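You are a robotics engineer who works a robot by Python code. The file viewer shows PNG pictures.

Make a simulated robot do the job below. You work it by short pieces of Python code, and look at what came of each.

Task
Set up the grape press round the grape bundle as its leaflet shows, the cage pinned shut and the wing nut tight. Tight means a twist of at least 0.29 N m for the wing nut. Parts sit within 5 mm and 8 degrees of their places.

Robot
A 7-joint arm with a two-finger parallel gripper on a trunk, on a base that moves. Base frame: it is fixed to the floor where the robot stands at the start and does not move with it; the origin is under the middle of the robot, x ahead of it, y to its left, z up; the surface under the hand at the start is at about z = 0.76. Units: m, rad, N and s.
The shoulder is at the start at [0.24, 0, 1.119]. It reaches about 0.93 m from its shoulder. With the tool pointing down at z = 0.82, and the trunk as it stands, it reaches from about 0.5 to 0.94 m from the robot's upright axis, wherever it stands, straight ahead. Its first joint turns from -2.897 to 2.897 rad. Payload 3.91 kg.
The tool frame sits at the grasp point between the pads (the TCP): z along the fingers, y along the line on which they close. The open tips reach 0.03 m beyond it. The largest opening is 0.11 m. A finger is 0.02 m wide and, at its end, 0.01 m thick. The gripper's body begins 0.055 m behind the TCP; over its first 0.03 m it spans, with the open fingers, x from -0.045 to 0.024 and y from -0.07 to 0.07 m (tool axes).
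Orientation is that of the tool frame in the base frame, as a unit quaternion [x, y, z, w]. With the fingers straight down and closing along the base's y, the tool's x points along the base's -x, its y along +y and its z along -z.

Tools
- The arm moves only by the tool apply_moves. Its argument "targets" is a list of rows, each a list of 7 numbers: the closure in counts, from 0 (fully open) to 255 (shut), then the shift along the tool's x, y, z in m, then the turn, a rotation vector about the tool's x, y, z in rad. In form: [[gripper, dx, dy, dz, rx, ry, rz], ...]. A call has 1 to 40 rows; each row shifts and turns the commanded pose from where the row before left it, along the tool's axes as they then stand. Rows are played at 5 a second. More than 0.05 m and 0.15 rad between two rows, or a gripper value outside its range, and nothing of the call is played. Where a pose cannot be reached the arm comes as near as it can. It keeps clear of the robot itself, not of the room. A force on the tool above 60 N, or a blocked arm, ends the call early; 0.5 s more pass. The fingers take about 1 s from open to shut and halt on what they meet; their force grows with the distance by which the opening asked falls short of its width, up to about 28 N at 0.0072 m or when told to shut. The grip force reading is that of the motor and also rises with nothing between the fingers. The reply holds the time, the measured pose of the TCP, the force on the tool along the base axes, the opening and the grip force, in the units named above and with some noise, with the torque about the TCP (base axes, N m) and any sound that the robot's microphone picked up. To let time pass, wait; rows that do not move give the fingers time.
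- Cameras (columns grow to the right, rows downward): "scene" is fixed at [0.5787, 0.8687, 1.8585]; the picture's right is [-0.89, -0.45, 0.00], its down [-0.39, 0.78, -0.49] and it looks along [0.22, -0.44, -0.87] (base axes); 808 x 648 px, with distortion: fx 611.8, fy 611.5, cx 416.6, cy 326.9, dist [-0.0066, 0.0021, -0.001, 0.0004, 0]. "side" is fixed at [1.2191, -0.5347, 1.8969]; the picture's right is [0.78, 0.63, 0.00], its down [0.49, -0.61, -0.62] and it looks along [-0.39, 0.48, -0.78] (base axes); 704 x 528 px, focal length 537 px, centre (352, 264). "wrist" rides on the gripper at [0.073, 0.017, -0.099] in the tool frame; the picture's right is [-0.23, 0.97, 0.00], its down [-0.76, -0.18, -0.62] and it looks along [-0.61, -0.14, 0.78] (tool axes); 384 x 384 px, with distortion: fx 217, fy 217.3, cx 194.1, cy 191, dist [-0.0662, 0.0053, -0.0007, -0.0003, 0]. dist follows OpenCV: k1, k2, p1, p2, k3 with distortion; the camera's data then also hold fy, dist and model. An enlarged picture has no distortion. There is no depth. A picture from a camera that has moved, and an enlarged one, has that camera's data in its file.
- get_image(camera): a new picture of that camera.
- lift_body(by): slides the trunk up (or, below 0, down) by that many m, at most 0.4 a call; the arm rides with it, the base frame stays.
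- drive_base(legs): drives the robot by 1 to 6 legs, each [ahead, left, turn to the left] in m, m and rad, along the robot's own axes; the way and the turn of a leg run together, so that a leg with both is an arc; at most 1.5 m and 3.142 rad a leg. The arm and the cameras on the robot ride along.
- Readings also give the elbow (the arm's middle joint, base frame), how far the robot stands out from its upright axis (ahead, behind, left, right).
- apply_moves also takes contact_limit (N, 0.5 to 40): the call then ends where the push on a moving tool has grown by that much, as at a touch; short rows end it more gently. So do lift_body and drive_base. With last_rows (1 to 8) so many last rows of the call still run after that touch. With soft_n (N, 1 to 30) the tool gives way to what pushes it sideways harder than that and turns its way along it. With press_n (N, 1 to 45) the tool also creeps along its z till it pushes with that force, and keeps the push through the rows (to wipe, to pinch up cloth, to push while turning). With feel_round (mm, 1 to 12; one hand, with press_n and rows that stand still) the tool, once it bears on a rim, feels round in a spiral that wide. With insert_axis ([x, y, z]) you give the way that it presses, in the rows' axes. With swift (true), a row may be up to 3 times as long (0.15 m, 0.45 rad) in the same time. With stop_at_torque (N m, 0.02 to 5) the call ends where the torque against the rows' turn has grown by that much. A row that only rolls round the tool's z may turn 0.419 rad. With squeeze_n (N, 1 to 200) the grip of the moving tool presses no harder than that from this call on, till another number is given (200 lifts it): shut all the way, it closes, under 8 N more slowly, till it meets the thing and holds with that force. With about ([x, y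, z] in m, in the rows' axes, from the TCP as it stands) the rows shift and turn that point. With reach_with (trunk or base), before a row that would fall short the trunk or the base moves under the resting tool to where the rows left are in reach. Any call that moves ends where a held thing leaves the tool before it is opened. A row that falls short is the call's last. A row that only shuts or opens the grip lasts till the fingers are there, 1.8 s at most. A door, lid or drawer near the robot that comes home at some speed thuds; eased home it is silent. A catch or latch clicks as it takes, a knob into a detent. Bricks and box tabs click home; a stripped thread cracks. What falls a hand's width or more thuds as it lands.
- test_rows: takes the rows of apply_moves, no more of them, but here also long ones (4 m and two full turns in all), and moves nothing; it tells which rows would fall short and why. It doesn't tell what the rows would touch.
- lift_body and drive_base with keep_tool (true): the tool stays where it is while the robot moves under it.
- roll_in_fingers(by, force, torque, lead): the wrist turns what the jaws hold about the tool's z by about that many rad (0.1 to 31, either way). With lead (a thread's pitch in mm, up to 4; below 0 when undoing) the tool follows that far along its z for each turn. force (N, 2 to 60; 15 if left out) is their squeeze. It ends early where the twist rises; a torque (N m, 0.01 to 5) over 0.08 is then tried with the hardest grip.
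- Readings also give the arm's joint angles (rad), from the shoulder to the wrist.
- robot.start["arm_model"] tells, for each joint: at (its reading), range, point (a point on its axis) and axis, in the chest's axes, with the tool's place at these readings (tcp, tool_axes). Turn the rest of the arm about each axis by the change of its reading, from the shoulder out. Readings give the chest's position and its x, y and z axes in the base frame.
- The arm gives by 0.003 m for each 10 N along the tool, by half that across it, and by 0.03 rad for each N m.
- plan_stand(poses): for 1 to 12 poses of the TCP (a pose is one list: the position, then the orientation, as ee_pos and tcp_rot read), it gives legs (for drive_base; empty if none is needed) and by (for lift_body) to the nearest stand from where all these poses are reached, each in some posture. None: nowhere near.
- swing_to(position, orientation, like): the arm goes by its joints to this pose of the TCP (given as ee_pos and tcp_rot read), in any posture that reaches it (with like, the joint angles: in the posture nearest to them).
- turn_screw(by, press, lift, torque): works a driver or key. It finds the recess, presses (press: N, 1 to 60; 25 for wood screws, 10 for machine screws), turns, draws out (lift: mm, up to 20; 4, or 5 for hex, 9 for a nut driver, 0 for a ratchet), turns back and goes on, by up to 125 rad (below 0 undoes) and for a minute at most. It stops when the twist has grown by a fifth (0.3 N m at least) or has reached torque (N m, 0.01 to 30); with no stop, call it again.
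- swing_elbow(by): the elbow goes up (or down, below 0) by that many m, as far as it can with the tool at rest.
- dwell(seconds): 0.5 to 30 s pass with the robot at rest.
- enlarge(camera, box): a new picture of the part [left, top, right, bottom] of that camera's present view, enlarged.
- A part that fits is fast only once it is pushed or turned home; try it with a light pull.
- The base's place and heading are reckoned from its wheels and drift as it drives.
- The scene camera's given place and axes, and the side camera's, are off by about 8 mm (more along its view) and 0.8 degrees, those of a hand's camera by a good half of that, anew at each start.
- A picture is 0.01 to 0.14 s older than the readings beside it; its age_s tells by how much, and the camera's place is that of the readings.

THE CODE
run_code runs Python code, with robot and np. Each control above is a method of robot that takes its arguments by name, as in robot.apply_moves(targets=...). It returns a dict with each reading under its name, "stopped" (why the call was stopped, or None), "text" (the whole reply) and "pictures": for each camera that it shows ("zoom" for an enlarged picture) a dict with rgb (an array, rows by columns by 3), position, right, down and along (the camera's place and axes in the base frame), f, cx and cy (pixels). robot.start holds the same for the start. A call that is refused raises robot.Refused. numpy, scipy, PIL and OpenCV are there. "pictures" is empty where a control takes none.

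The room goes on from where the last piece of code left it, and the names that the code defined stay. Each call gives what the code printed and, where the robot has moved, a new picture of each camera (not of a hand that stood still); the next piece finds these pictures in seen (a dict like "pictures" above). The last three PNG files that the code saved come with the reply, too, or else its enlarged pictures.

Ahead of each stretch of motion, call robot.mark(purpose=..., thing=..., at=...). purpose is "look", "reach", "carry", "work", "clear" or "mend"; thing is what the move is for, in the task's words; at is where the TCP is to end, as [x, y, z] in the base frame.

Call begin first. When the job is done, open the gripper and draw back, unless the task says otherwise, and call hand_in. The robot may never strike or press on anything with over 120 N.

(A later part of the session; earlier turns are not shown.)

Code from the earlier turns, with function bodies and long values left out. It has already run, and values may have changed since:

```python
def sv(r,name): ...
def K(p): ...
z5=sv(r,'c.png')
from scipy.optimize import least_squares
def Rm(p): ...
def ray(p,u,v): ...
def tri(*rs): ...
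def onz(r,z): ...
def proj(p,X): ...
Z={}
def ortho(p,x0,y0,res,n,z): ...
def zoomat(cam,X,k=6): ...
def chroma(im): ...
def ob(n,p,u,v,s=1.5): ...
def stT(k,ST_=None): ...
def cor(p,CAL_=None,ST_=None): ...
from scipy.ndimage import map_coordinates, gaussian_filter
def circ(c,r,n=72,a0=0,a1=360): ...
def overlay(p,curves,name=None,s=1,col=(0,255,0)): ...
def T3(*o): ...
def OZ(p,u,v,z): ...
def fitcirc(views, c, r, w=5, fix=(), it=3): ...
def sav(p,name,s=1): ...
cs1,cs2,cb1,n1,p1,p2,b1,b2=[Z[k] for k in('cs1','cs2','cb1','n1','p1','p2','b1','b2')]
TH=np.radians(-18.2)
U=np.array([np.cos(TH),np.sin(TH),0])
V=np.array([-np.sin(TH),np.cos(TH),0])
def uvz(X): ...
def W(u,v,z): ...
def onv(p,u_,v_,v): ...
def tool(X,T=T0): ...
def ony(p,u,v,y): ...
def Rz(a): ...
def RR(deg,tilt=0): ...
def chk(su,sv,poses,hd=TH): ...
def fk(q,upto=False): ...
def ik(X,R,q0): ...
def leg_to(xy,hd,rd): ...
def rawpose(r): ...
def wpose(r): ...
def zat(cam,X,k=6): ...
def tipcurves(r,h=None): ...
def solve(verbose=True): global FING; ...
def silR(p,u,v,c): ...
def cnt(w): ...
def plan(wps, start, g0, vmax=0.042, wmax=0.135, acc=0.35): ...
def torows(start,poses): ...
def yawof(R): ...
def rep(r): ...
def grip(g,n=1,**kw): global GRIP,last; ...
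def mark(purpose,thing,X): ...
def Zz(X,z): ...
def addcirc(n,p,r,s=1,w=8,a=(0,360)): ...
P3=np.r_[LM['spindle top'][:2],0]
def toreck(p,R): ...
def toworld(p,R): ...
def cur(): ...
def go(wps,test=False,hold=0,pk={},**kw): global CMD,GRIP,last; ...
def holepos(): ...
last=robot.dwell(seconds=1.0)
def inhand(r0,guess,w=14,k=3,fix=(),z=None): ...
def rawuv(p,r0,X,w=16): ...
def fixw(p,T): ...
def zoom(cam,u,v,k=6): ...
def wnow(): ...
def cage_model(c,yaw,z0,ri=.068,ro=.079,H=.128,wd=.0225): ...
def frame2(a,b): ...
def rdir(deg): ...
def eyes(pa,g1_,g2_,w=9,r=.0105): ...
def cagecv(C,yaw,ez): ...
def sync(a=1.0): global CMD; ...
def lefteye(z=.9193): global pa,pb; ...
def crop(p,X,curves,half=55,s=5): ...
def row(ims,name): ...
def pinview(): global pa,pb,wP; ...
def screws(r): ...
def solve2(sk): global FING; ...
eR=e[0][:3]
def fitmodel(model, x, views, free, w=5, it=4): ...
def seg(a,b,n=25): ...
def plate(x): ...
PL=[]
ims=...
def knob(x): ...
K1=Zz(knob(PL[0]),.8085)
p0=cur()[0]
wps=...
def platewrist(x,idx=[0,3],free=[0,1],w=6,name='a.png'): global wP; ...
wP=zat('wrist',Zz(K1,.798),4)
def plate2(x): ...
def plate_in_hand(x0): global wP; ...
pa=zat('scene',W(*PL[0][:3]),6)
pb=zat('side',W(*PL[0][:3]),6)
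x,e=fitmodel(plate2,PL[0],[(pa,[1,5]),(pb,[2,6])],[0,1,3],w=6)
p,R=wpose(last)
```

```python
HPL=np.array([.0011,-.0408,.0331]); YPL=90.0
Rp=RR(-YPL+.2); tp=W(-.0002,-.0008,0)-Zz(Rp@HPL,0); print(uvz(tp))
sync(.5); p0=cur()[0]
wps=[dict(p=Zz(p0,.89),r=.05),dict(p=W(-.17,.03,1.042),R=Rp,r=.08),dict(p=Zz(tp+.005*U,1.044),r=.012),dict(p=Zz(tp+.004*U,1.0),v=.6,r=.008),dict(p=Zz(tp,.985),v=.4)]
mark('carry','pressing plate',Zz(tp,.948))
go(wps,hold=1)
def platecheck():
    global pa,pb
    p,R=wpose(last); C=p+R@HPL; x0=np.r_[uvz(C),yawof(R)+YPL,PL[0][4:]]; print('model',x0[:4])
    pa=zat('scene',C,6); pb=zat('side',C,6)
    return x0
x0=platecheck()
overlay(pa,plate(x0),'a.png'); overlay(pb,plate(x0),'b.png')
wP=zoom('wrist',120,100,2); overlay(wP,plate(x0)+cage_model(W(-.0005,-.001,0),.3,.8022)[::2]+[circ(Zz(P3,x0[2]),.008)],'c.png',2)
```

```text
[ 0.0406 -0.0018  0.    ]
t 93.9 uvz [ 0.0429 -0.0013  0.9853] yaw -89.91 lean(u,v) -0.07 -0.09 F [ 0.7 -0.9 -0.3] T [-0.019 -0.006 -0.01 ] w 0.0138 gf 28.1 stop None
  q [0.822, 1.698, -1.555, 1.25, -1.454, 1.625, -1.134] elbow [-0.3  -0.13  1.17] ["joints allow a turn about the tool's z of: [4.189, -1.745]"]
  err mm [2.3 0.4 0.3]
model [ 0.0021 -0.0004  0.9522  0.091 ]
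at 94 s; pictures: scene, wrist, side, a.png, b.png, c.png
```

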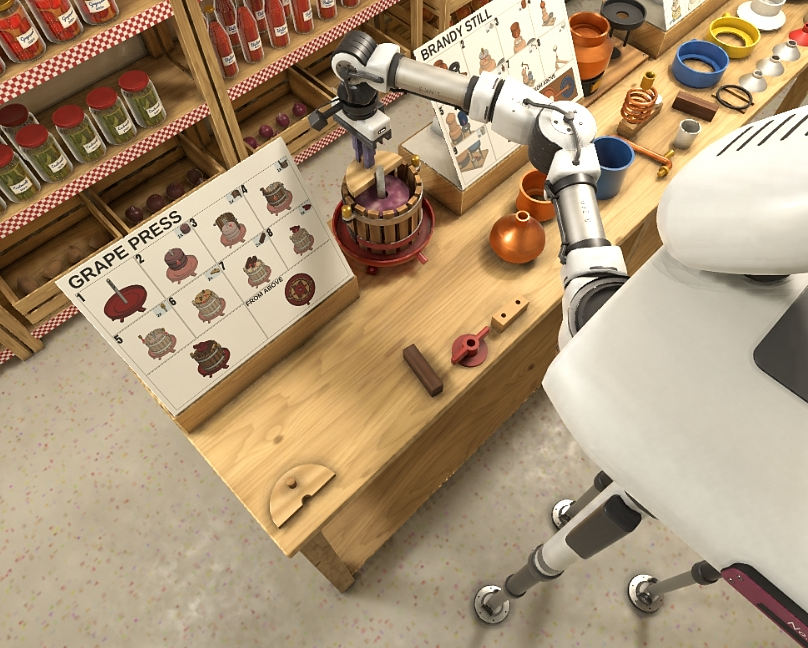

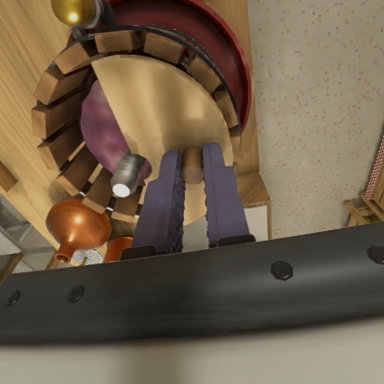

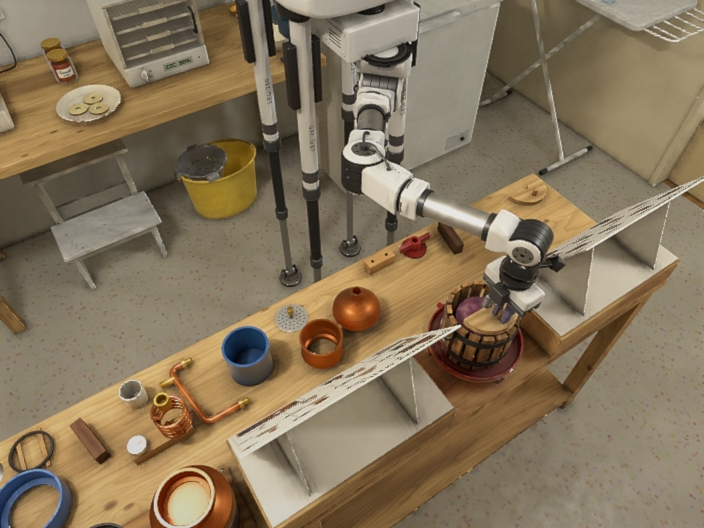

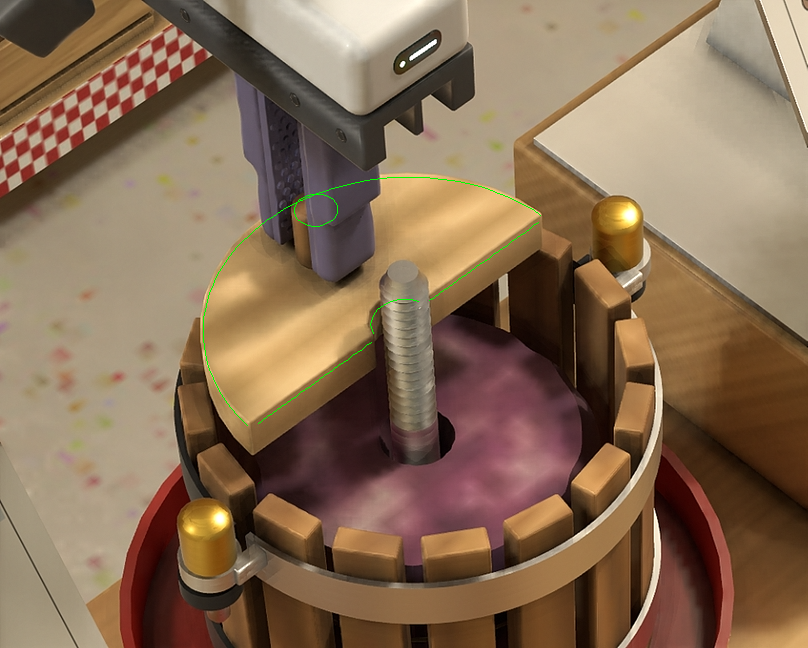

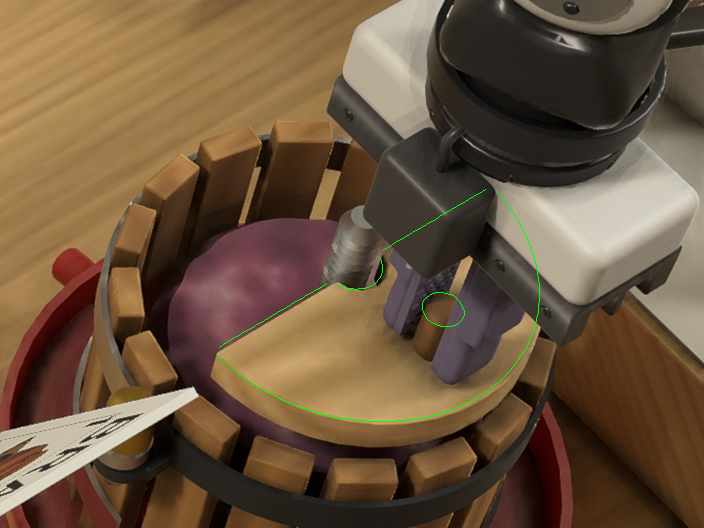

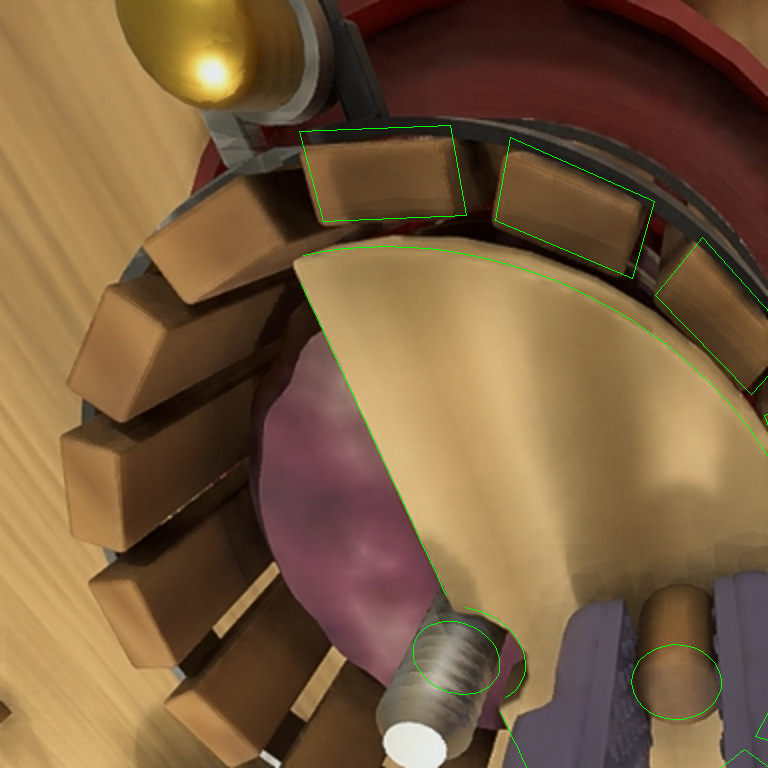

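```python
t=cur()[0]-.0023*U-.0006*V
go([dict(p=Zz(t,.982),r=.001),dict(p=Zz(t,.9455))],contact_limit=4)
x0=platecheck()
overlay(pa,plate(x0),'a.png'); overlay(pb,plate(x0),'b.png')
```

```text
t 96.3 uvz [ 0.0402 -0.0014  0.9484] yaw -89.91 lean(u,v) -0.07 -0.09 F [-0.3  0.1  0.9] T [0.047 0.016 0.   ] w 0.0138 gf 28.2 stop stopped in row 4: the force on the tool changed by as much as was asked; the commanded pose now lies on the row's line, as far along as the tool got
  q [0.834, 1.653, -1.588, 1.279, -1.487, 1.576, -1.122] elbow [-0.3  -0.14  1.15] ["joints allow a turn about the tool's z of: [4.189, -1.745]", "stopped in row 4: the force on the tool changed by as much as was asked; the commanded pose now lies on the row's line, as far along as the tool got"]
  err mm [1.9 1.  2.9]
model [-0.0006 -0.0004  0.9153  0.091 ]
at 96 s; pictures: scene, wrist, side, a.png, b.png
```

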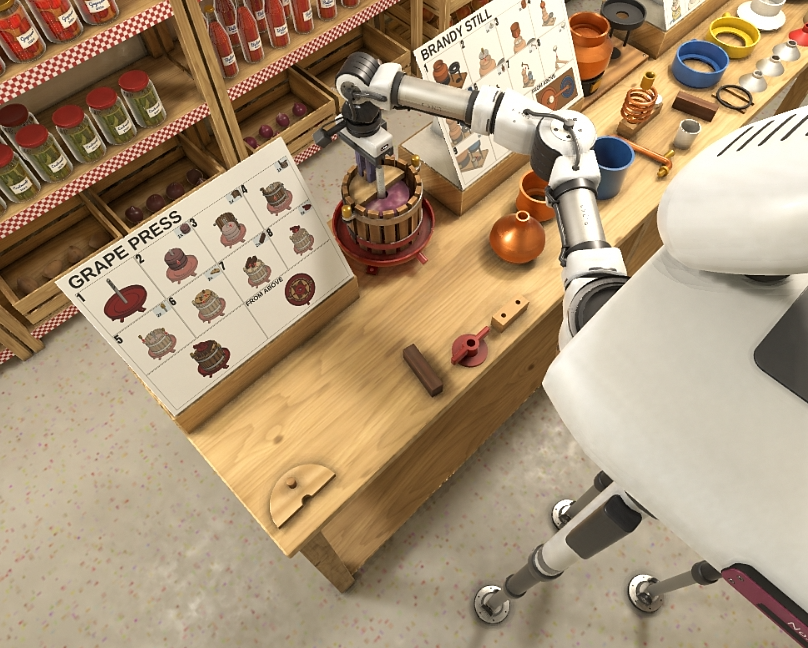

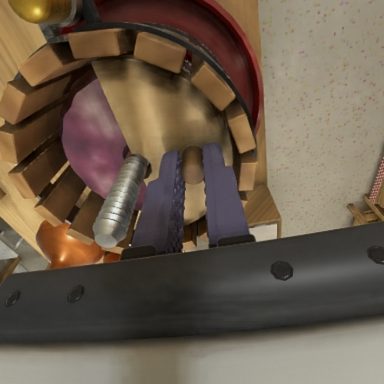

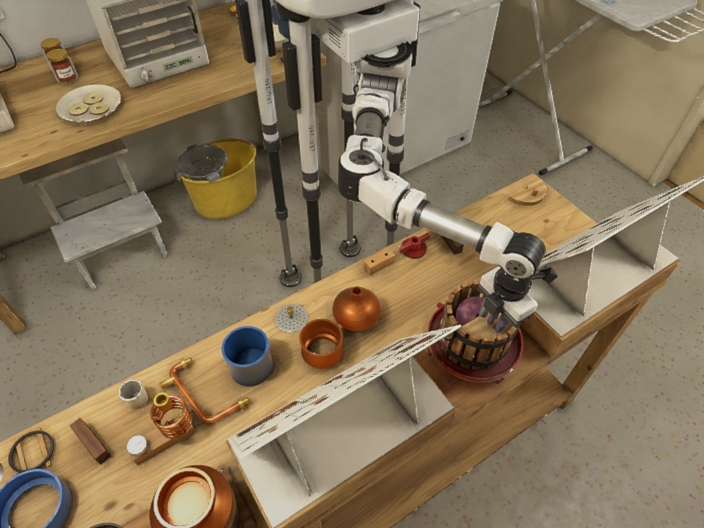

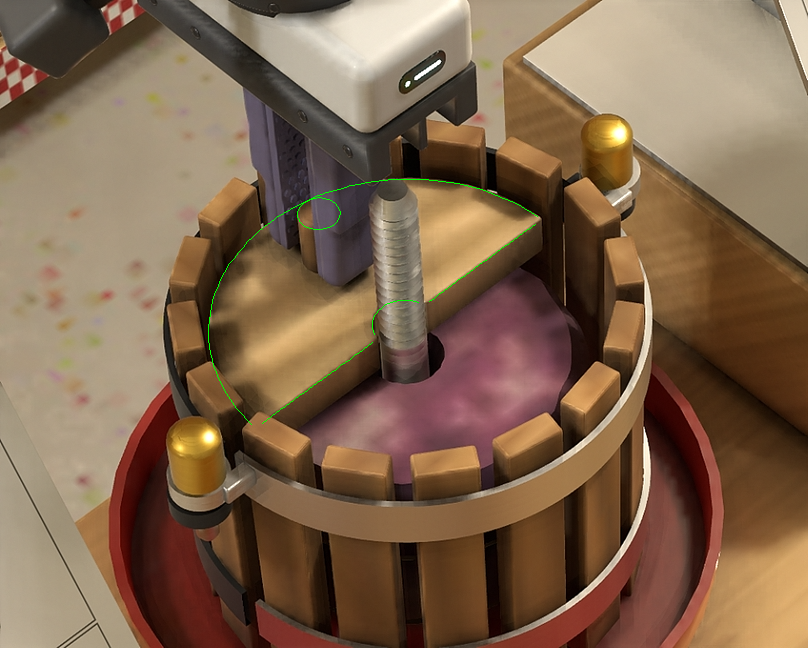

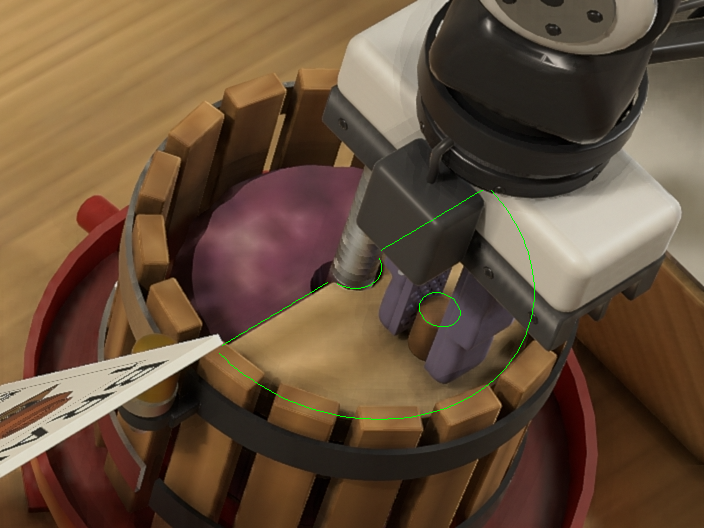

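```python
mark('clear','pressing plate',W(.04,0,1.03))
grip(cnt(.023))
CMD=None; sync()
K2=Zz(knob(PL[1]),.8080); p0=cur()[0]
wps=[dict(p=Zz(p0+.001*U,1.035),r=.025),dict(p=W(-.17,.04,1.03),r=.1),dict(p=Zz(K2,.89),R=RR(-90+PL[1][3]),g=cnt(.03),r=.05),dict(p=K2,v=.5)]
rows=go(wps,test=True)
mark('reach','pressing plate',K2)
go(wps,hold=1)
HPL,YPL=plate_in_hand(PL[1])
```

```text
t 97.3 uvz [ 0.0402 -0.0013  0.9483] yaw -89.91 lean(u,v) -0.09 0.07 F [ 0.1 -0.1 -0.2] T [0.   0.   0.01] w 0.0228 gf 0.0 stop None
  q [0.834, 1.653, -1.588, 1.279, -1.487, 1.576, -1.122] elbow [-0.3  -0.14  1.15] ['mean force: [-0.15, -0.03, 0.06]', "joints allow a turn about the tool's z of: [4.189, -1.745]"]
24 every row is in reach
t 102.7 uvz [-0.295   0.4944  0.8074] yaw -88.76 lean(u,v) -0.07 -0.09 F [0.1 0.3 0.2] T [0.013 0.025 0.02 ] w 0.0307 gf 0.1 stop None
  q [-0.028, 1.592, -1.871, 1.88, -1.642, 1.279, 0.33] elbow [-0.21  0.15  1.12] ["joints allow a turn about the tool's z of: [2.618, -3.316]"]
  err mm [ 0.8 -0.9 -0.6]
[-0.336   0.4936  0.7765  2.0287] 0.4 in tool [ 0.0001 -0.041   0.0309] yaw 90.79129241542245
at 103 s; pictures: scene, wrist, side, a.png
```

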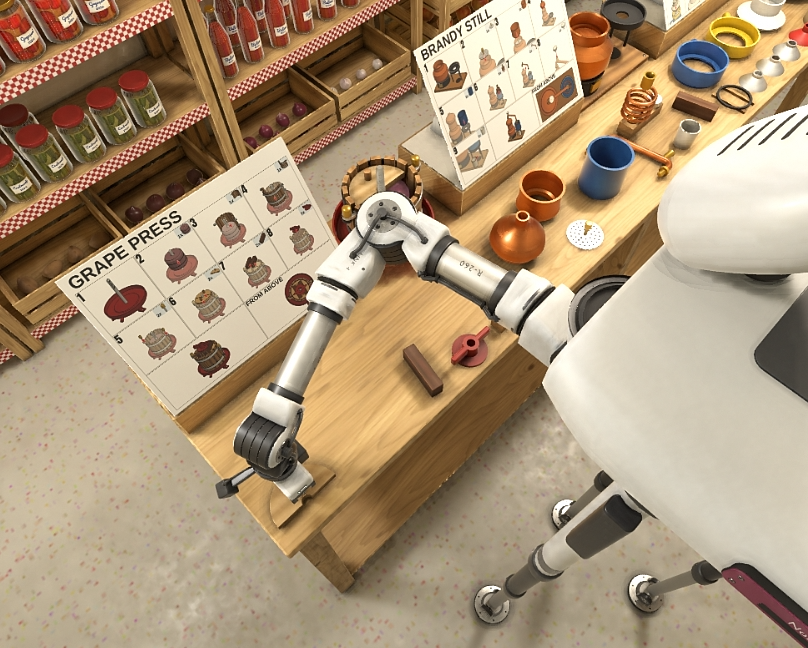

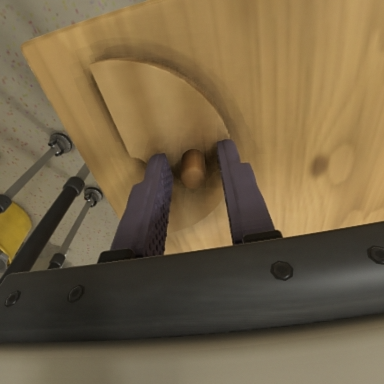

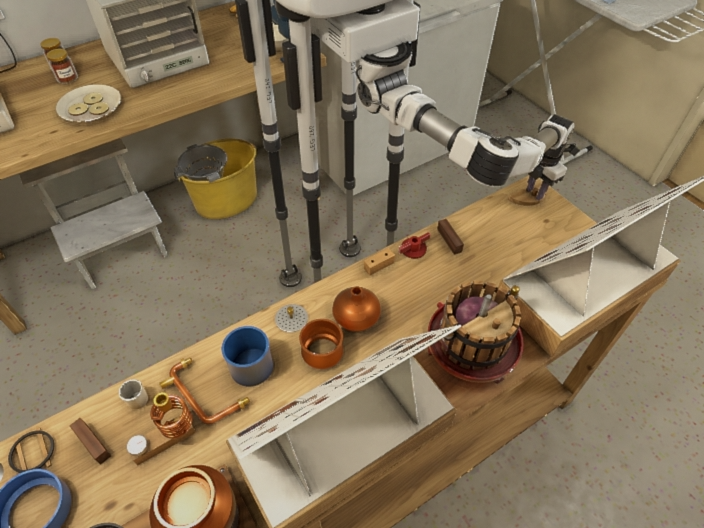

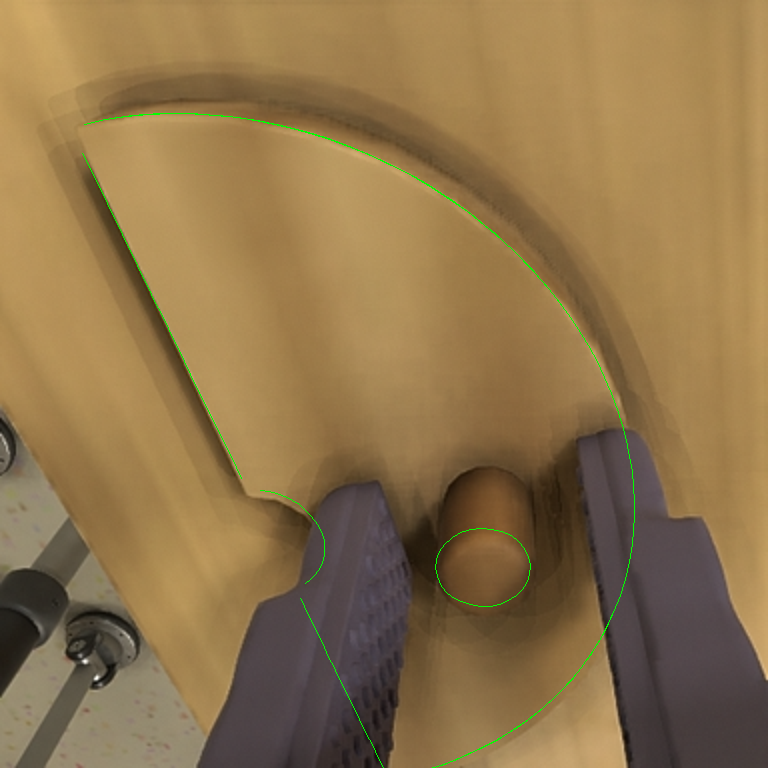

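```python
grip(255)
HPL,YPL=plate_in_hand(PL[1]); YPL-=.3
Rp=RR(180-YPL+.2); tp=W(-.0013,-.0012,0)-Zz(Rp@HPL,0); print(uvz(tp))
sync(.5); p0=cur()[0]
wps=[dict(p=Zz(p0,.87),R=RR(-92),r=.035),dict(p=W(-.25,.25,.97),R=RR(-175),r=.1),dict(p=W(-.15,.01,1.005),R=RR(-260),r=.06),dict(p=Zz(tp-.006*U,1.0),R=Rp,v=.6,r=.01),dict(p=Zz(tp-.001*U,.983),v=.4)]
rows=go(wps,test=True)
mark('carry','pressing plate',Zz(tp,.946))
go(wps,hold=1)
x0=platecheck()
overlay(pa,plate(x0),'a.png'); overlay(pb,plate(x0),'b.png')
wP=zoom('wrist',120,100,2); overlay(wP,plate(x0)+cage_model(W(-.0017,-.002,0),180.3,.8012)[::2]+[circ(Zz(P3,x0[2]),.008)],'c.png',2)
```

```text
t 103.7 uvz [-0.2949  0.4945  0.8075] yaw -88.76 lean(u,v) -0.23 -0.12 F [ 0.5 -0.4  0.8] T [-0.003  0.041 -0.02 ] w 0.0138 gf 28.0 stop None
  q [-0.028, 1.592, -1.871, 1.88, -1.642, 1.279, 0.33] elbow [-0.21  0.15  1.12] ['mean force: [0.31, 0.05, 0.12]', "joints allow a turn about the tool's z of: [2.618, -3.316]"]
[-0.3356  0.4935  0.7765  2.0636] 0.49 in tool [ 0.     -0.0406  0.0311] yaw 90.8259681293167
[-0.0419 -0.001   0.    ]
30 every row is in reach
t 110.2 uvz [-0.0459 -0.0022  0.9849] yaw 89.93 lean(u,v) 0.21 -0.29 F [-0.8 -0.2 -0.5] T [0.006 0.013 0.   ] w 0.0136 gf 28.0 stop None
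  q [1.056, 1.864, -1.665, 1.66, -1.292, 1.456, 2.15] elbow [-0.36 -0.18  1.22] ["joints allow a turn about the tool's z of: [0.873, -5.061]"]
  err mm [-3.  -1.2  1.9]
model [ -0.0052  -0.0024   0.9539 180.4563]
at 110 s; pictures: scene, wrist, side, a.png, b.png, c.png
```

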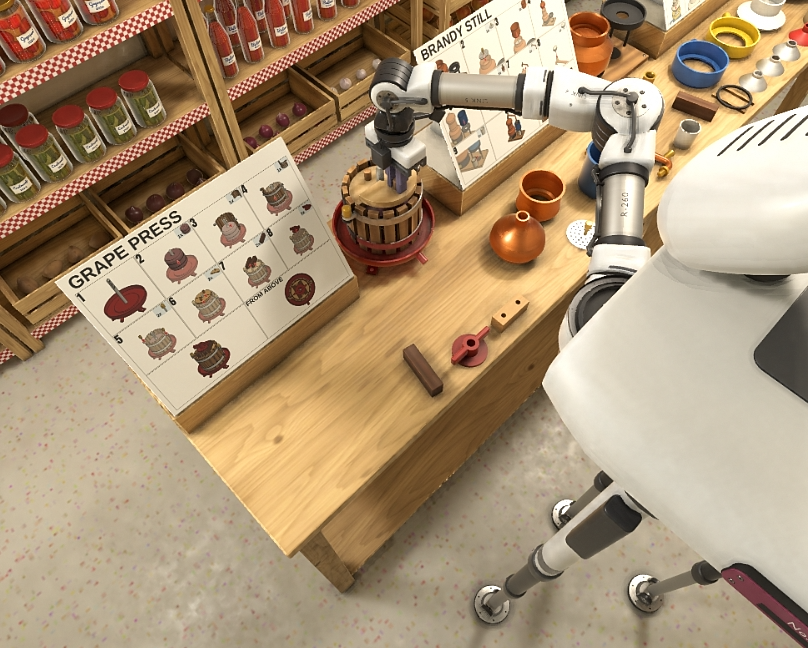

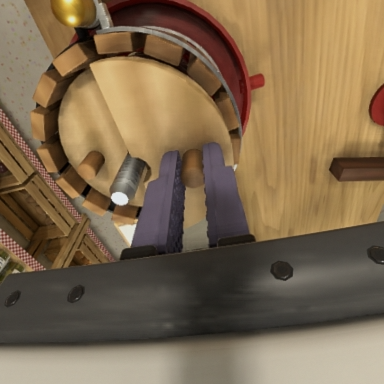

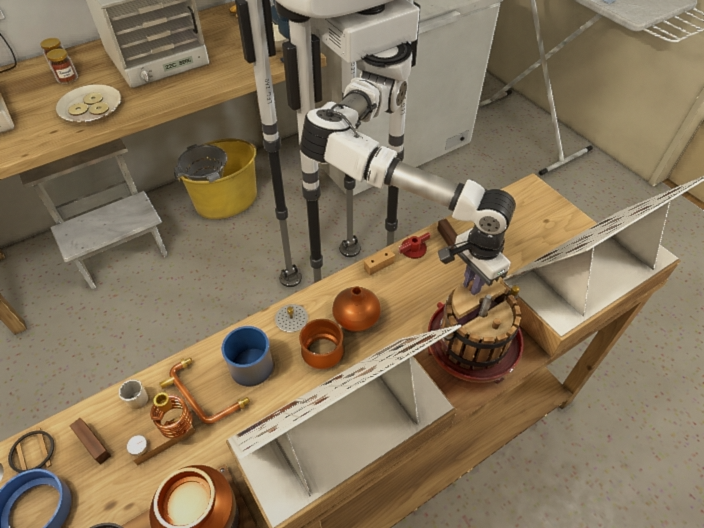

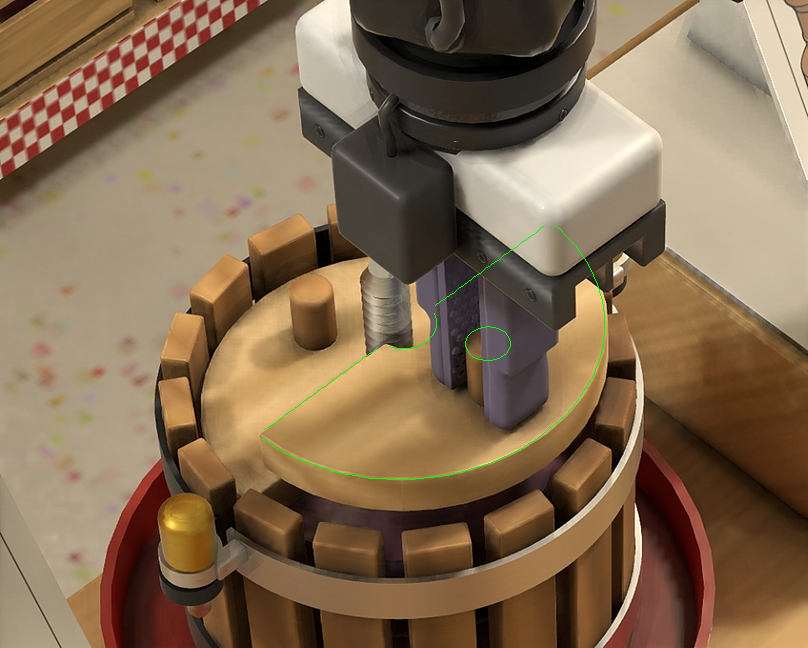

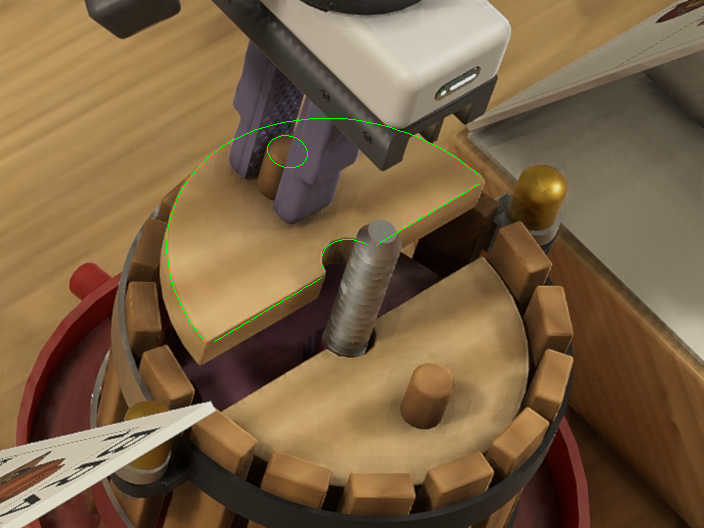

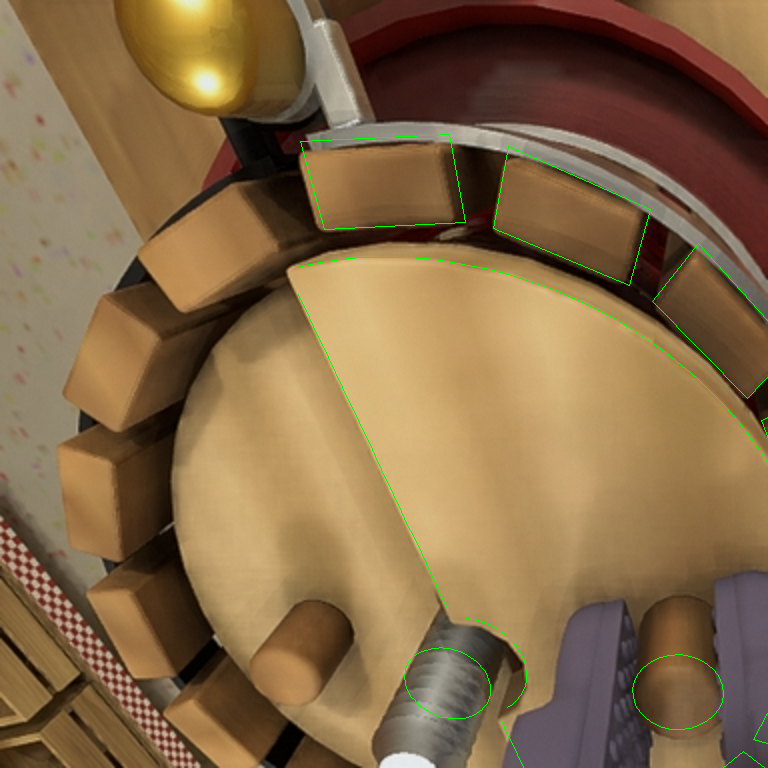

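```python
t=cur()[0]+.0035*U+.0011*V
go([dict(p=Zz(t,.9805),R=RR(180-YPL+.1),r=.001),dict(p=Zz(t,.9425))],contact_limit=4)
x0=platecheck()
overlay(pa,plate(x0),'a.png'); overlay(pb,plate(x0),'b.png')
```

```text
t 112.7 uvz [-0.0393 -0.002   0.9458] yaw 89.93 lean(u,v) 0.21 -0.29 F [-0.1 -0.3  0.6] T [ 0.022  0.028 -0.01 ] w 0.0136 gf 27.9 stop stopped in row 4: the force on the tool changed by as much as was asked; the commanded pose now lies on the row's line, as far along as the tool got
  q [1.035, 1.815, -1.721, 1.651, -1.342, 1.405, 2.159] elbow [-0.36 -0.18  1.2 ] ["joints allow a turn about the tool's z of: [0.873, -5.061]", "stopped in row 4: the force on the tool changed by as much as was asked; the commanded pose now lies on the row's line, as far along as the tool got"]
  err mm [ 0.2 -2.1  3.3]
model [  0.0015  -0.0022   0.9148 180.4563]
at 113 s; pictures: scene, wrist, side, a.png, b.png
```

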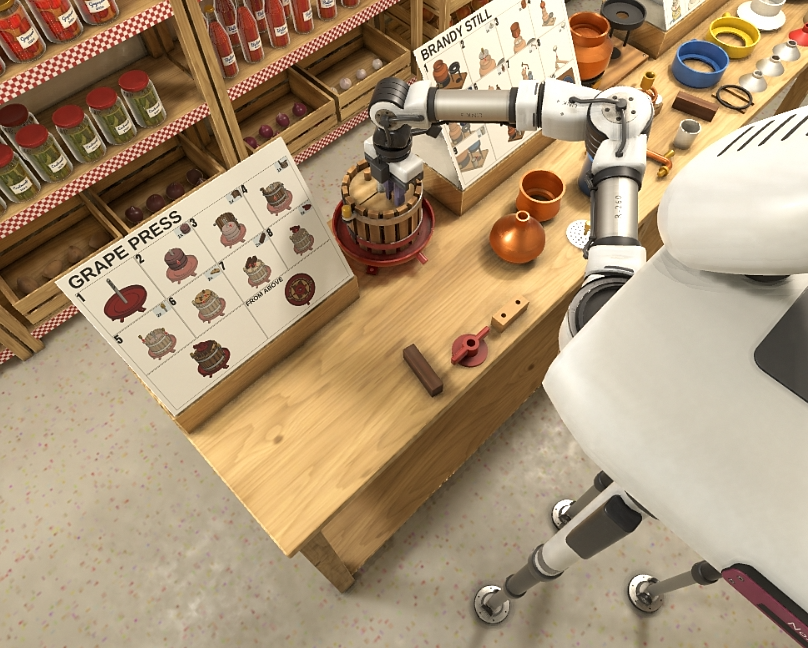

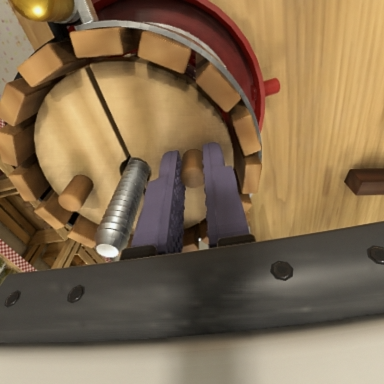

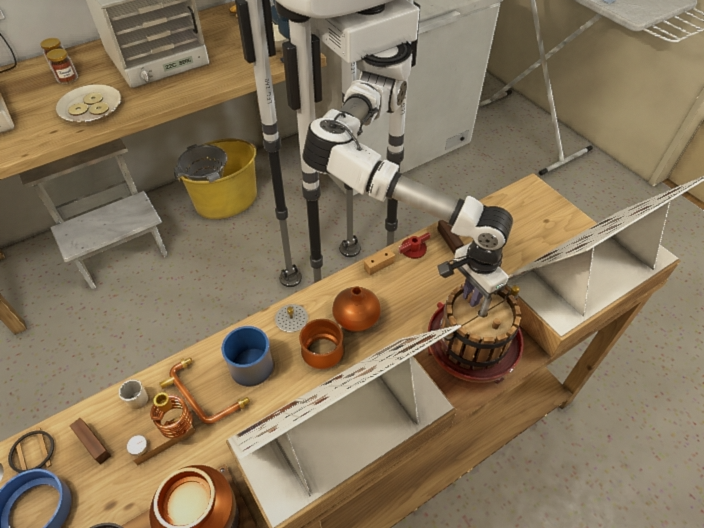

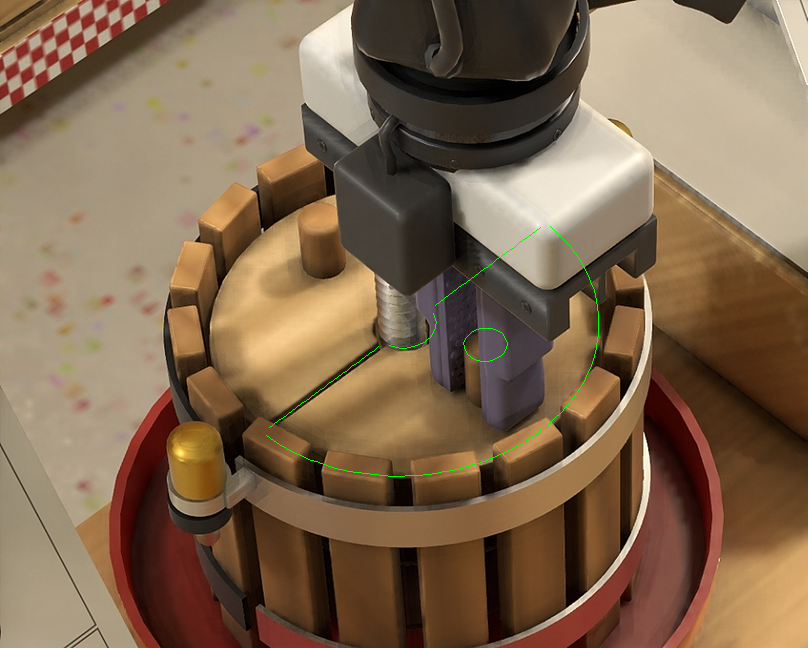

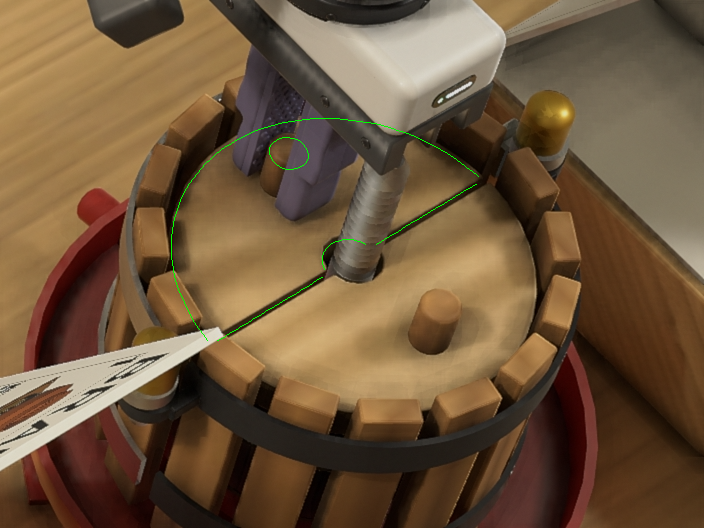

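```python
def block(x):
    u,v,z,yaw,L,Wd,H=x; c=W(u,v,z); e=rdir(yaw)*L/2; t=rdir(yaw+90)*Wd/2; h=np.array([0,0,H]); k=.85
    top=[seg(c+t-k*e,c+t+k*e),seg(c-t-k*e,c-t+k*e),seg(c+e-.7*t,c+e+.7*t,10),seg(c-e-.7*t,c-e+.7*t,10)]
    return top+[s-h for s in top]   # 0 left,1 right,2 far,3 near; +4 = foot
def bdraw(x):
    u,v,z,yaw,L,Wd,H=x; c=W(u,v,z); e=rdir(yaw)*L/2; t=rdir(yaw+90)*Wd/2
    a=np.array([c+e+t,c+e-t,c-e-t,c-e+t,c+e+t]); return [a,a-[0,0,H]]
c1=np.mean([T3((n1,163,299),(cs2,169,275))[0],T3((n1,227,263),(cs2,121,292))[0],T3((n1,405,503),(cs2,14,136))[0],T3((n1,338,544),(cs2,64,122))[0]],0)
pa=zat('scene',c1,6); pb=zat('side',c1,6)
BK1,e=fitmodel(block,[*uvz(c1),-11.4,.104,.026,.035],[(pa,[1,2,4,7]),(pb,[0,3,5,6])],[0,1,3,4,5],w=5); print(BK1,e)
row([crop(pa,c1,bdraw(BK1),190,2),crop(pb,c1,bdraw(BK1),125,3)],'a.png')
c2=np.mean([T3((Z['s2'],527,153),(z5,254,345))[0],T3((Z['s2'],725,227),(z5,186,254))[0],T3((Z['s2'],512,183),(z5,283,320))[0],T3((Z['s2'],710,258),(z5,215,234))[0]],0)
pa=Z['s2']; pb=zat('side',c2,6); pa=zat('scene',c2,6)
BK2,e=fitmodel(block,[*uvz(c2),13.6,*BK1[4:]],[(pa,[1,2,4,3]),(pb,[0,3,1,6])],[0,1,3],w=5); print(BK2,e)
row([crop(pa,c2,bdraw(BK2),190,2),crop(pb,c2,bdraw(BK2),190,2)],'b.png')
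```

```text
[ -0.2996   0.1763   0.7966 -11.1999   0.1048   0.0252   0.035 ] 0.25
[-0.2573 -0.833   0.7954 14.1695  0.1048  0.0252  0.035 ] 0.44
at 113 s; pictures: a.png, b.png
```

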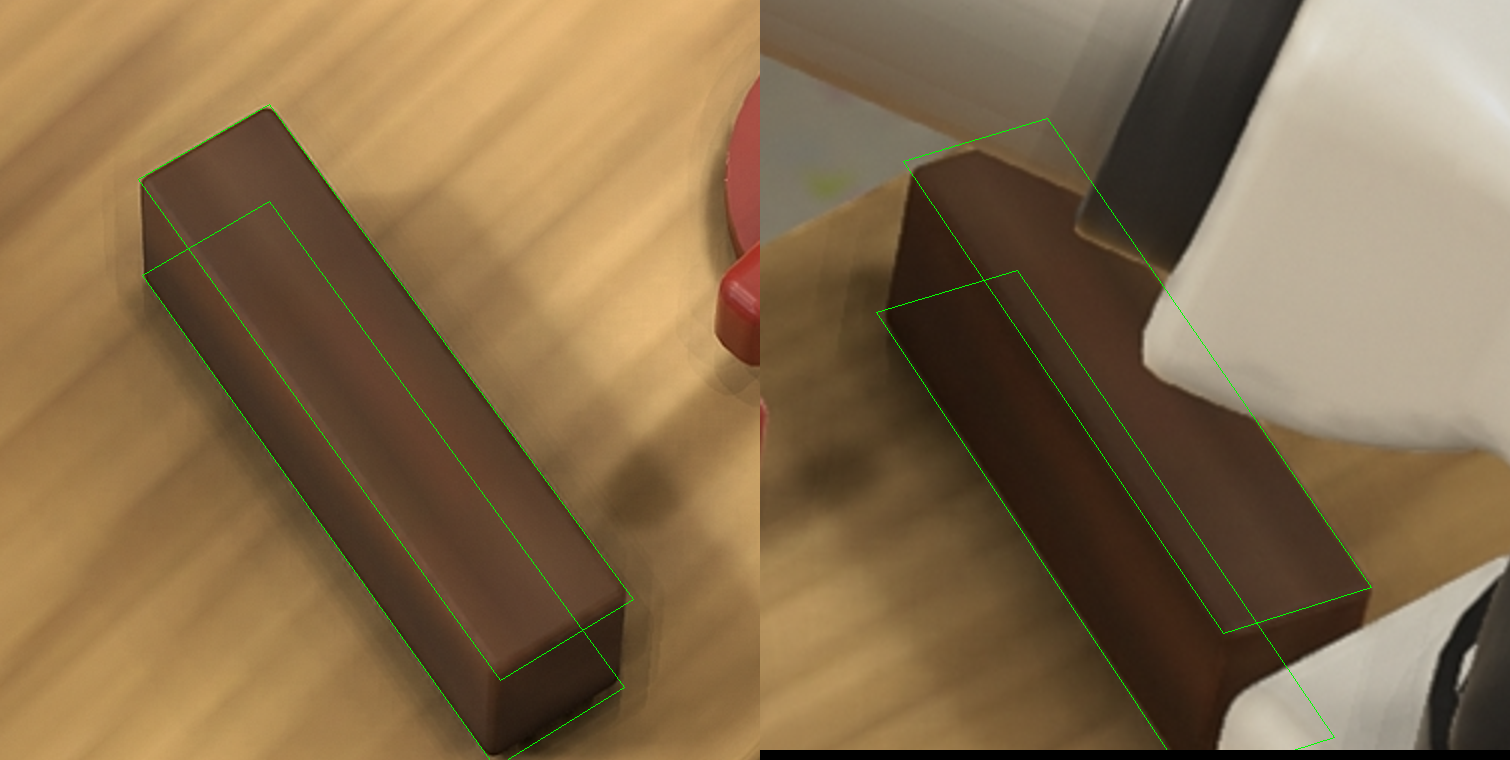

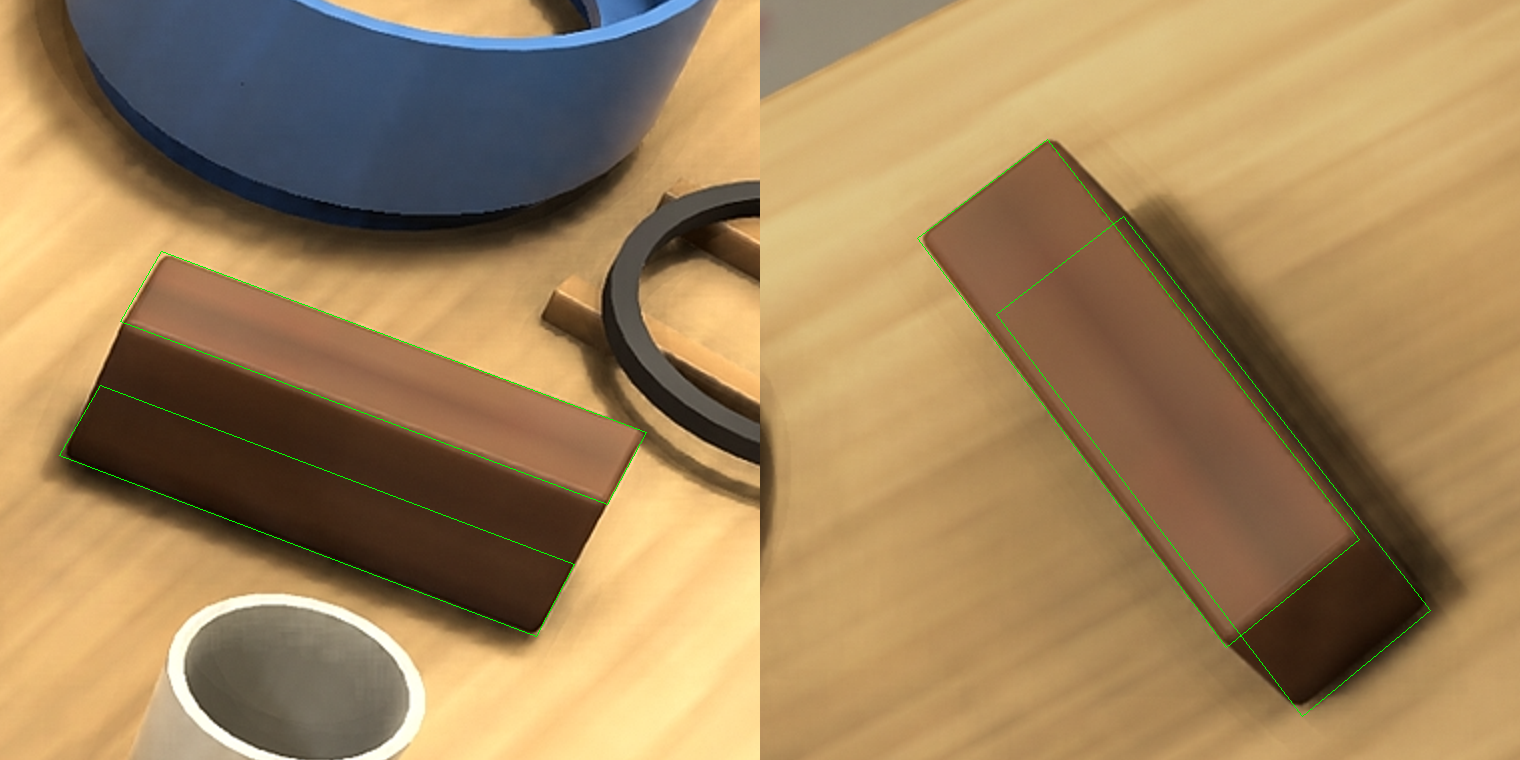

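```python
BK1[0]=-.299; BK1[4:]=[.104,.0256,.0345]; BK2[4:]=BK1[4:]
mark('clear','pressing plate',W(-.04,0,1.0))
grip(cnt(.023))
CMD=None; sync()
GB=Zz(W(*BK1[:3])+.0245*rdir(BK1[3]),BK1[2]-.0105+.028); p0=cur()[0]
wps=[dict(p=Zz(p0-.001*U,1.0),r=.02),dict(p=W(-.16,.04,.995),R=RR(105),r=.06),dict(p=Zz(GB,.88),R=RR(180+BK1[3]),g=cnt(.046),r=.04),dict(p=GB,v=.5)]
rows=go(wps,test=True)
mark('reach','block',GB)
go(wps,hold=1); print(uvz(GB))
wP=wnow(); overlay(wP,bdraw(BK1)+tipcurves(last),'a.png',2)
pa=zat('scene',W(0,0,.92),6); pb=zat('side',W(0,0,.92),6)
for x0 in ([-.0005,-.0004,.915,0.1],[.0005,-.002,.915,180.4]):
    x,e=fitmodel(plate,np.r_[x0,PL[0][4:]],[(pa,[1,2,3]),(pb,[1,2,3])],[0,1,2,3],w=3); print(x[:4],e)
sav(pa,'b.png')
```

```text
t 113.4 uvz [-0.04   -0.0007  0.9449] yaw 89.36 lean(u,v) 0.14 -0.39 F [ 1.  -0.1  0.3] T [0.025 0.019 0.02 ] w 0.0228 gf 0.4 stop None
  q [1.033, 1.813, -1.723, 1.651, -1.342, 1.405, 2.168] elbow [-0.35 -0.17  1.2 ] ['mean force: [-0.47, -0.25, 0.63]', "joints allow a turn about the tool's z of: [0.873, -5.061]"]
17 every row is in reach
t 117.2 uvz [-0.2772  0.1699  0.8141] yaw 169.20 lean(u,v) 0.21 0.36 F [ 0.9 -0.   1.3] T [0.003 0.022 0.06 ] w 0.0456 gf 0.1 stop None
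  q [0.984, 1.656, -1.965, 2.443, -1.826, 1.246, 1.677] elbow [-0.34 -0.17  1.14] ["joints allow a turn about the tool's z of: [1.396, -4.712]"]
  err mm [-2.2 -1.6 -0. ]
[-0.275   0.1715  0.8141]
[ 0.0002 -0.001   0.9148  0.0393] 0.25
[  0.0005  -0.0015   0.9148 179.9578] 0.25
at 117 s; pictures: scene, wrist, side, a.png, b.png
```

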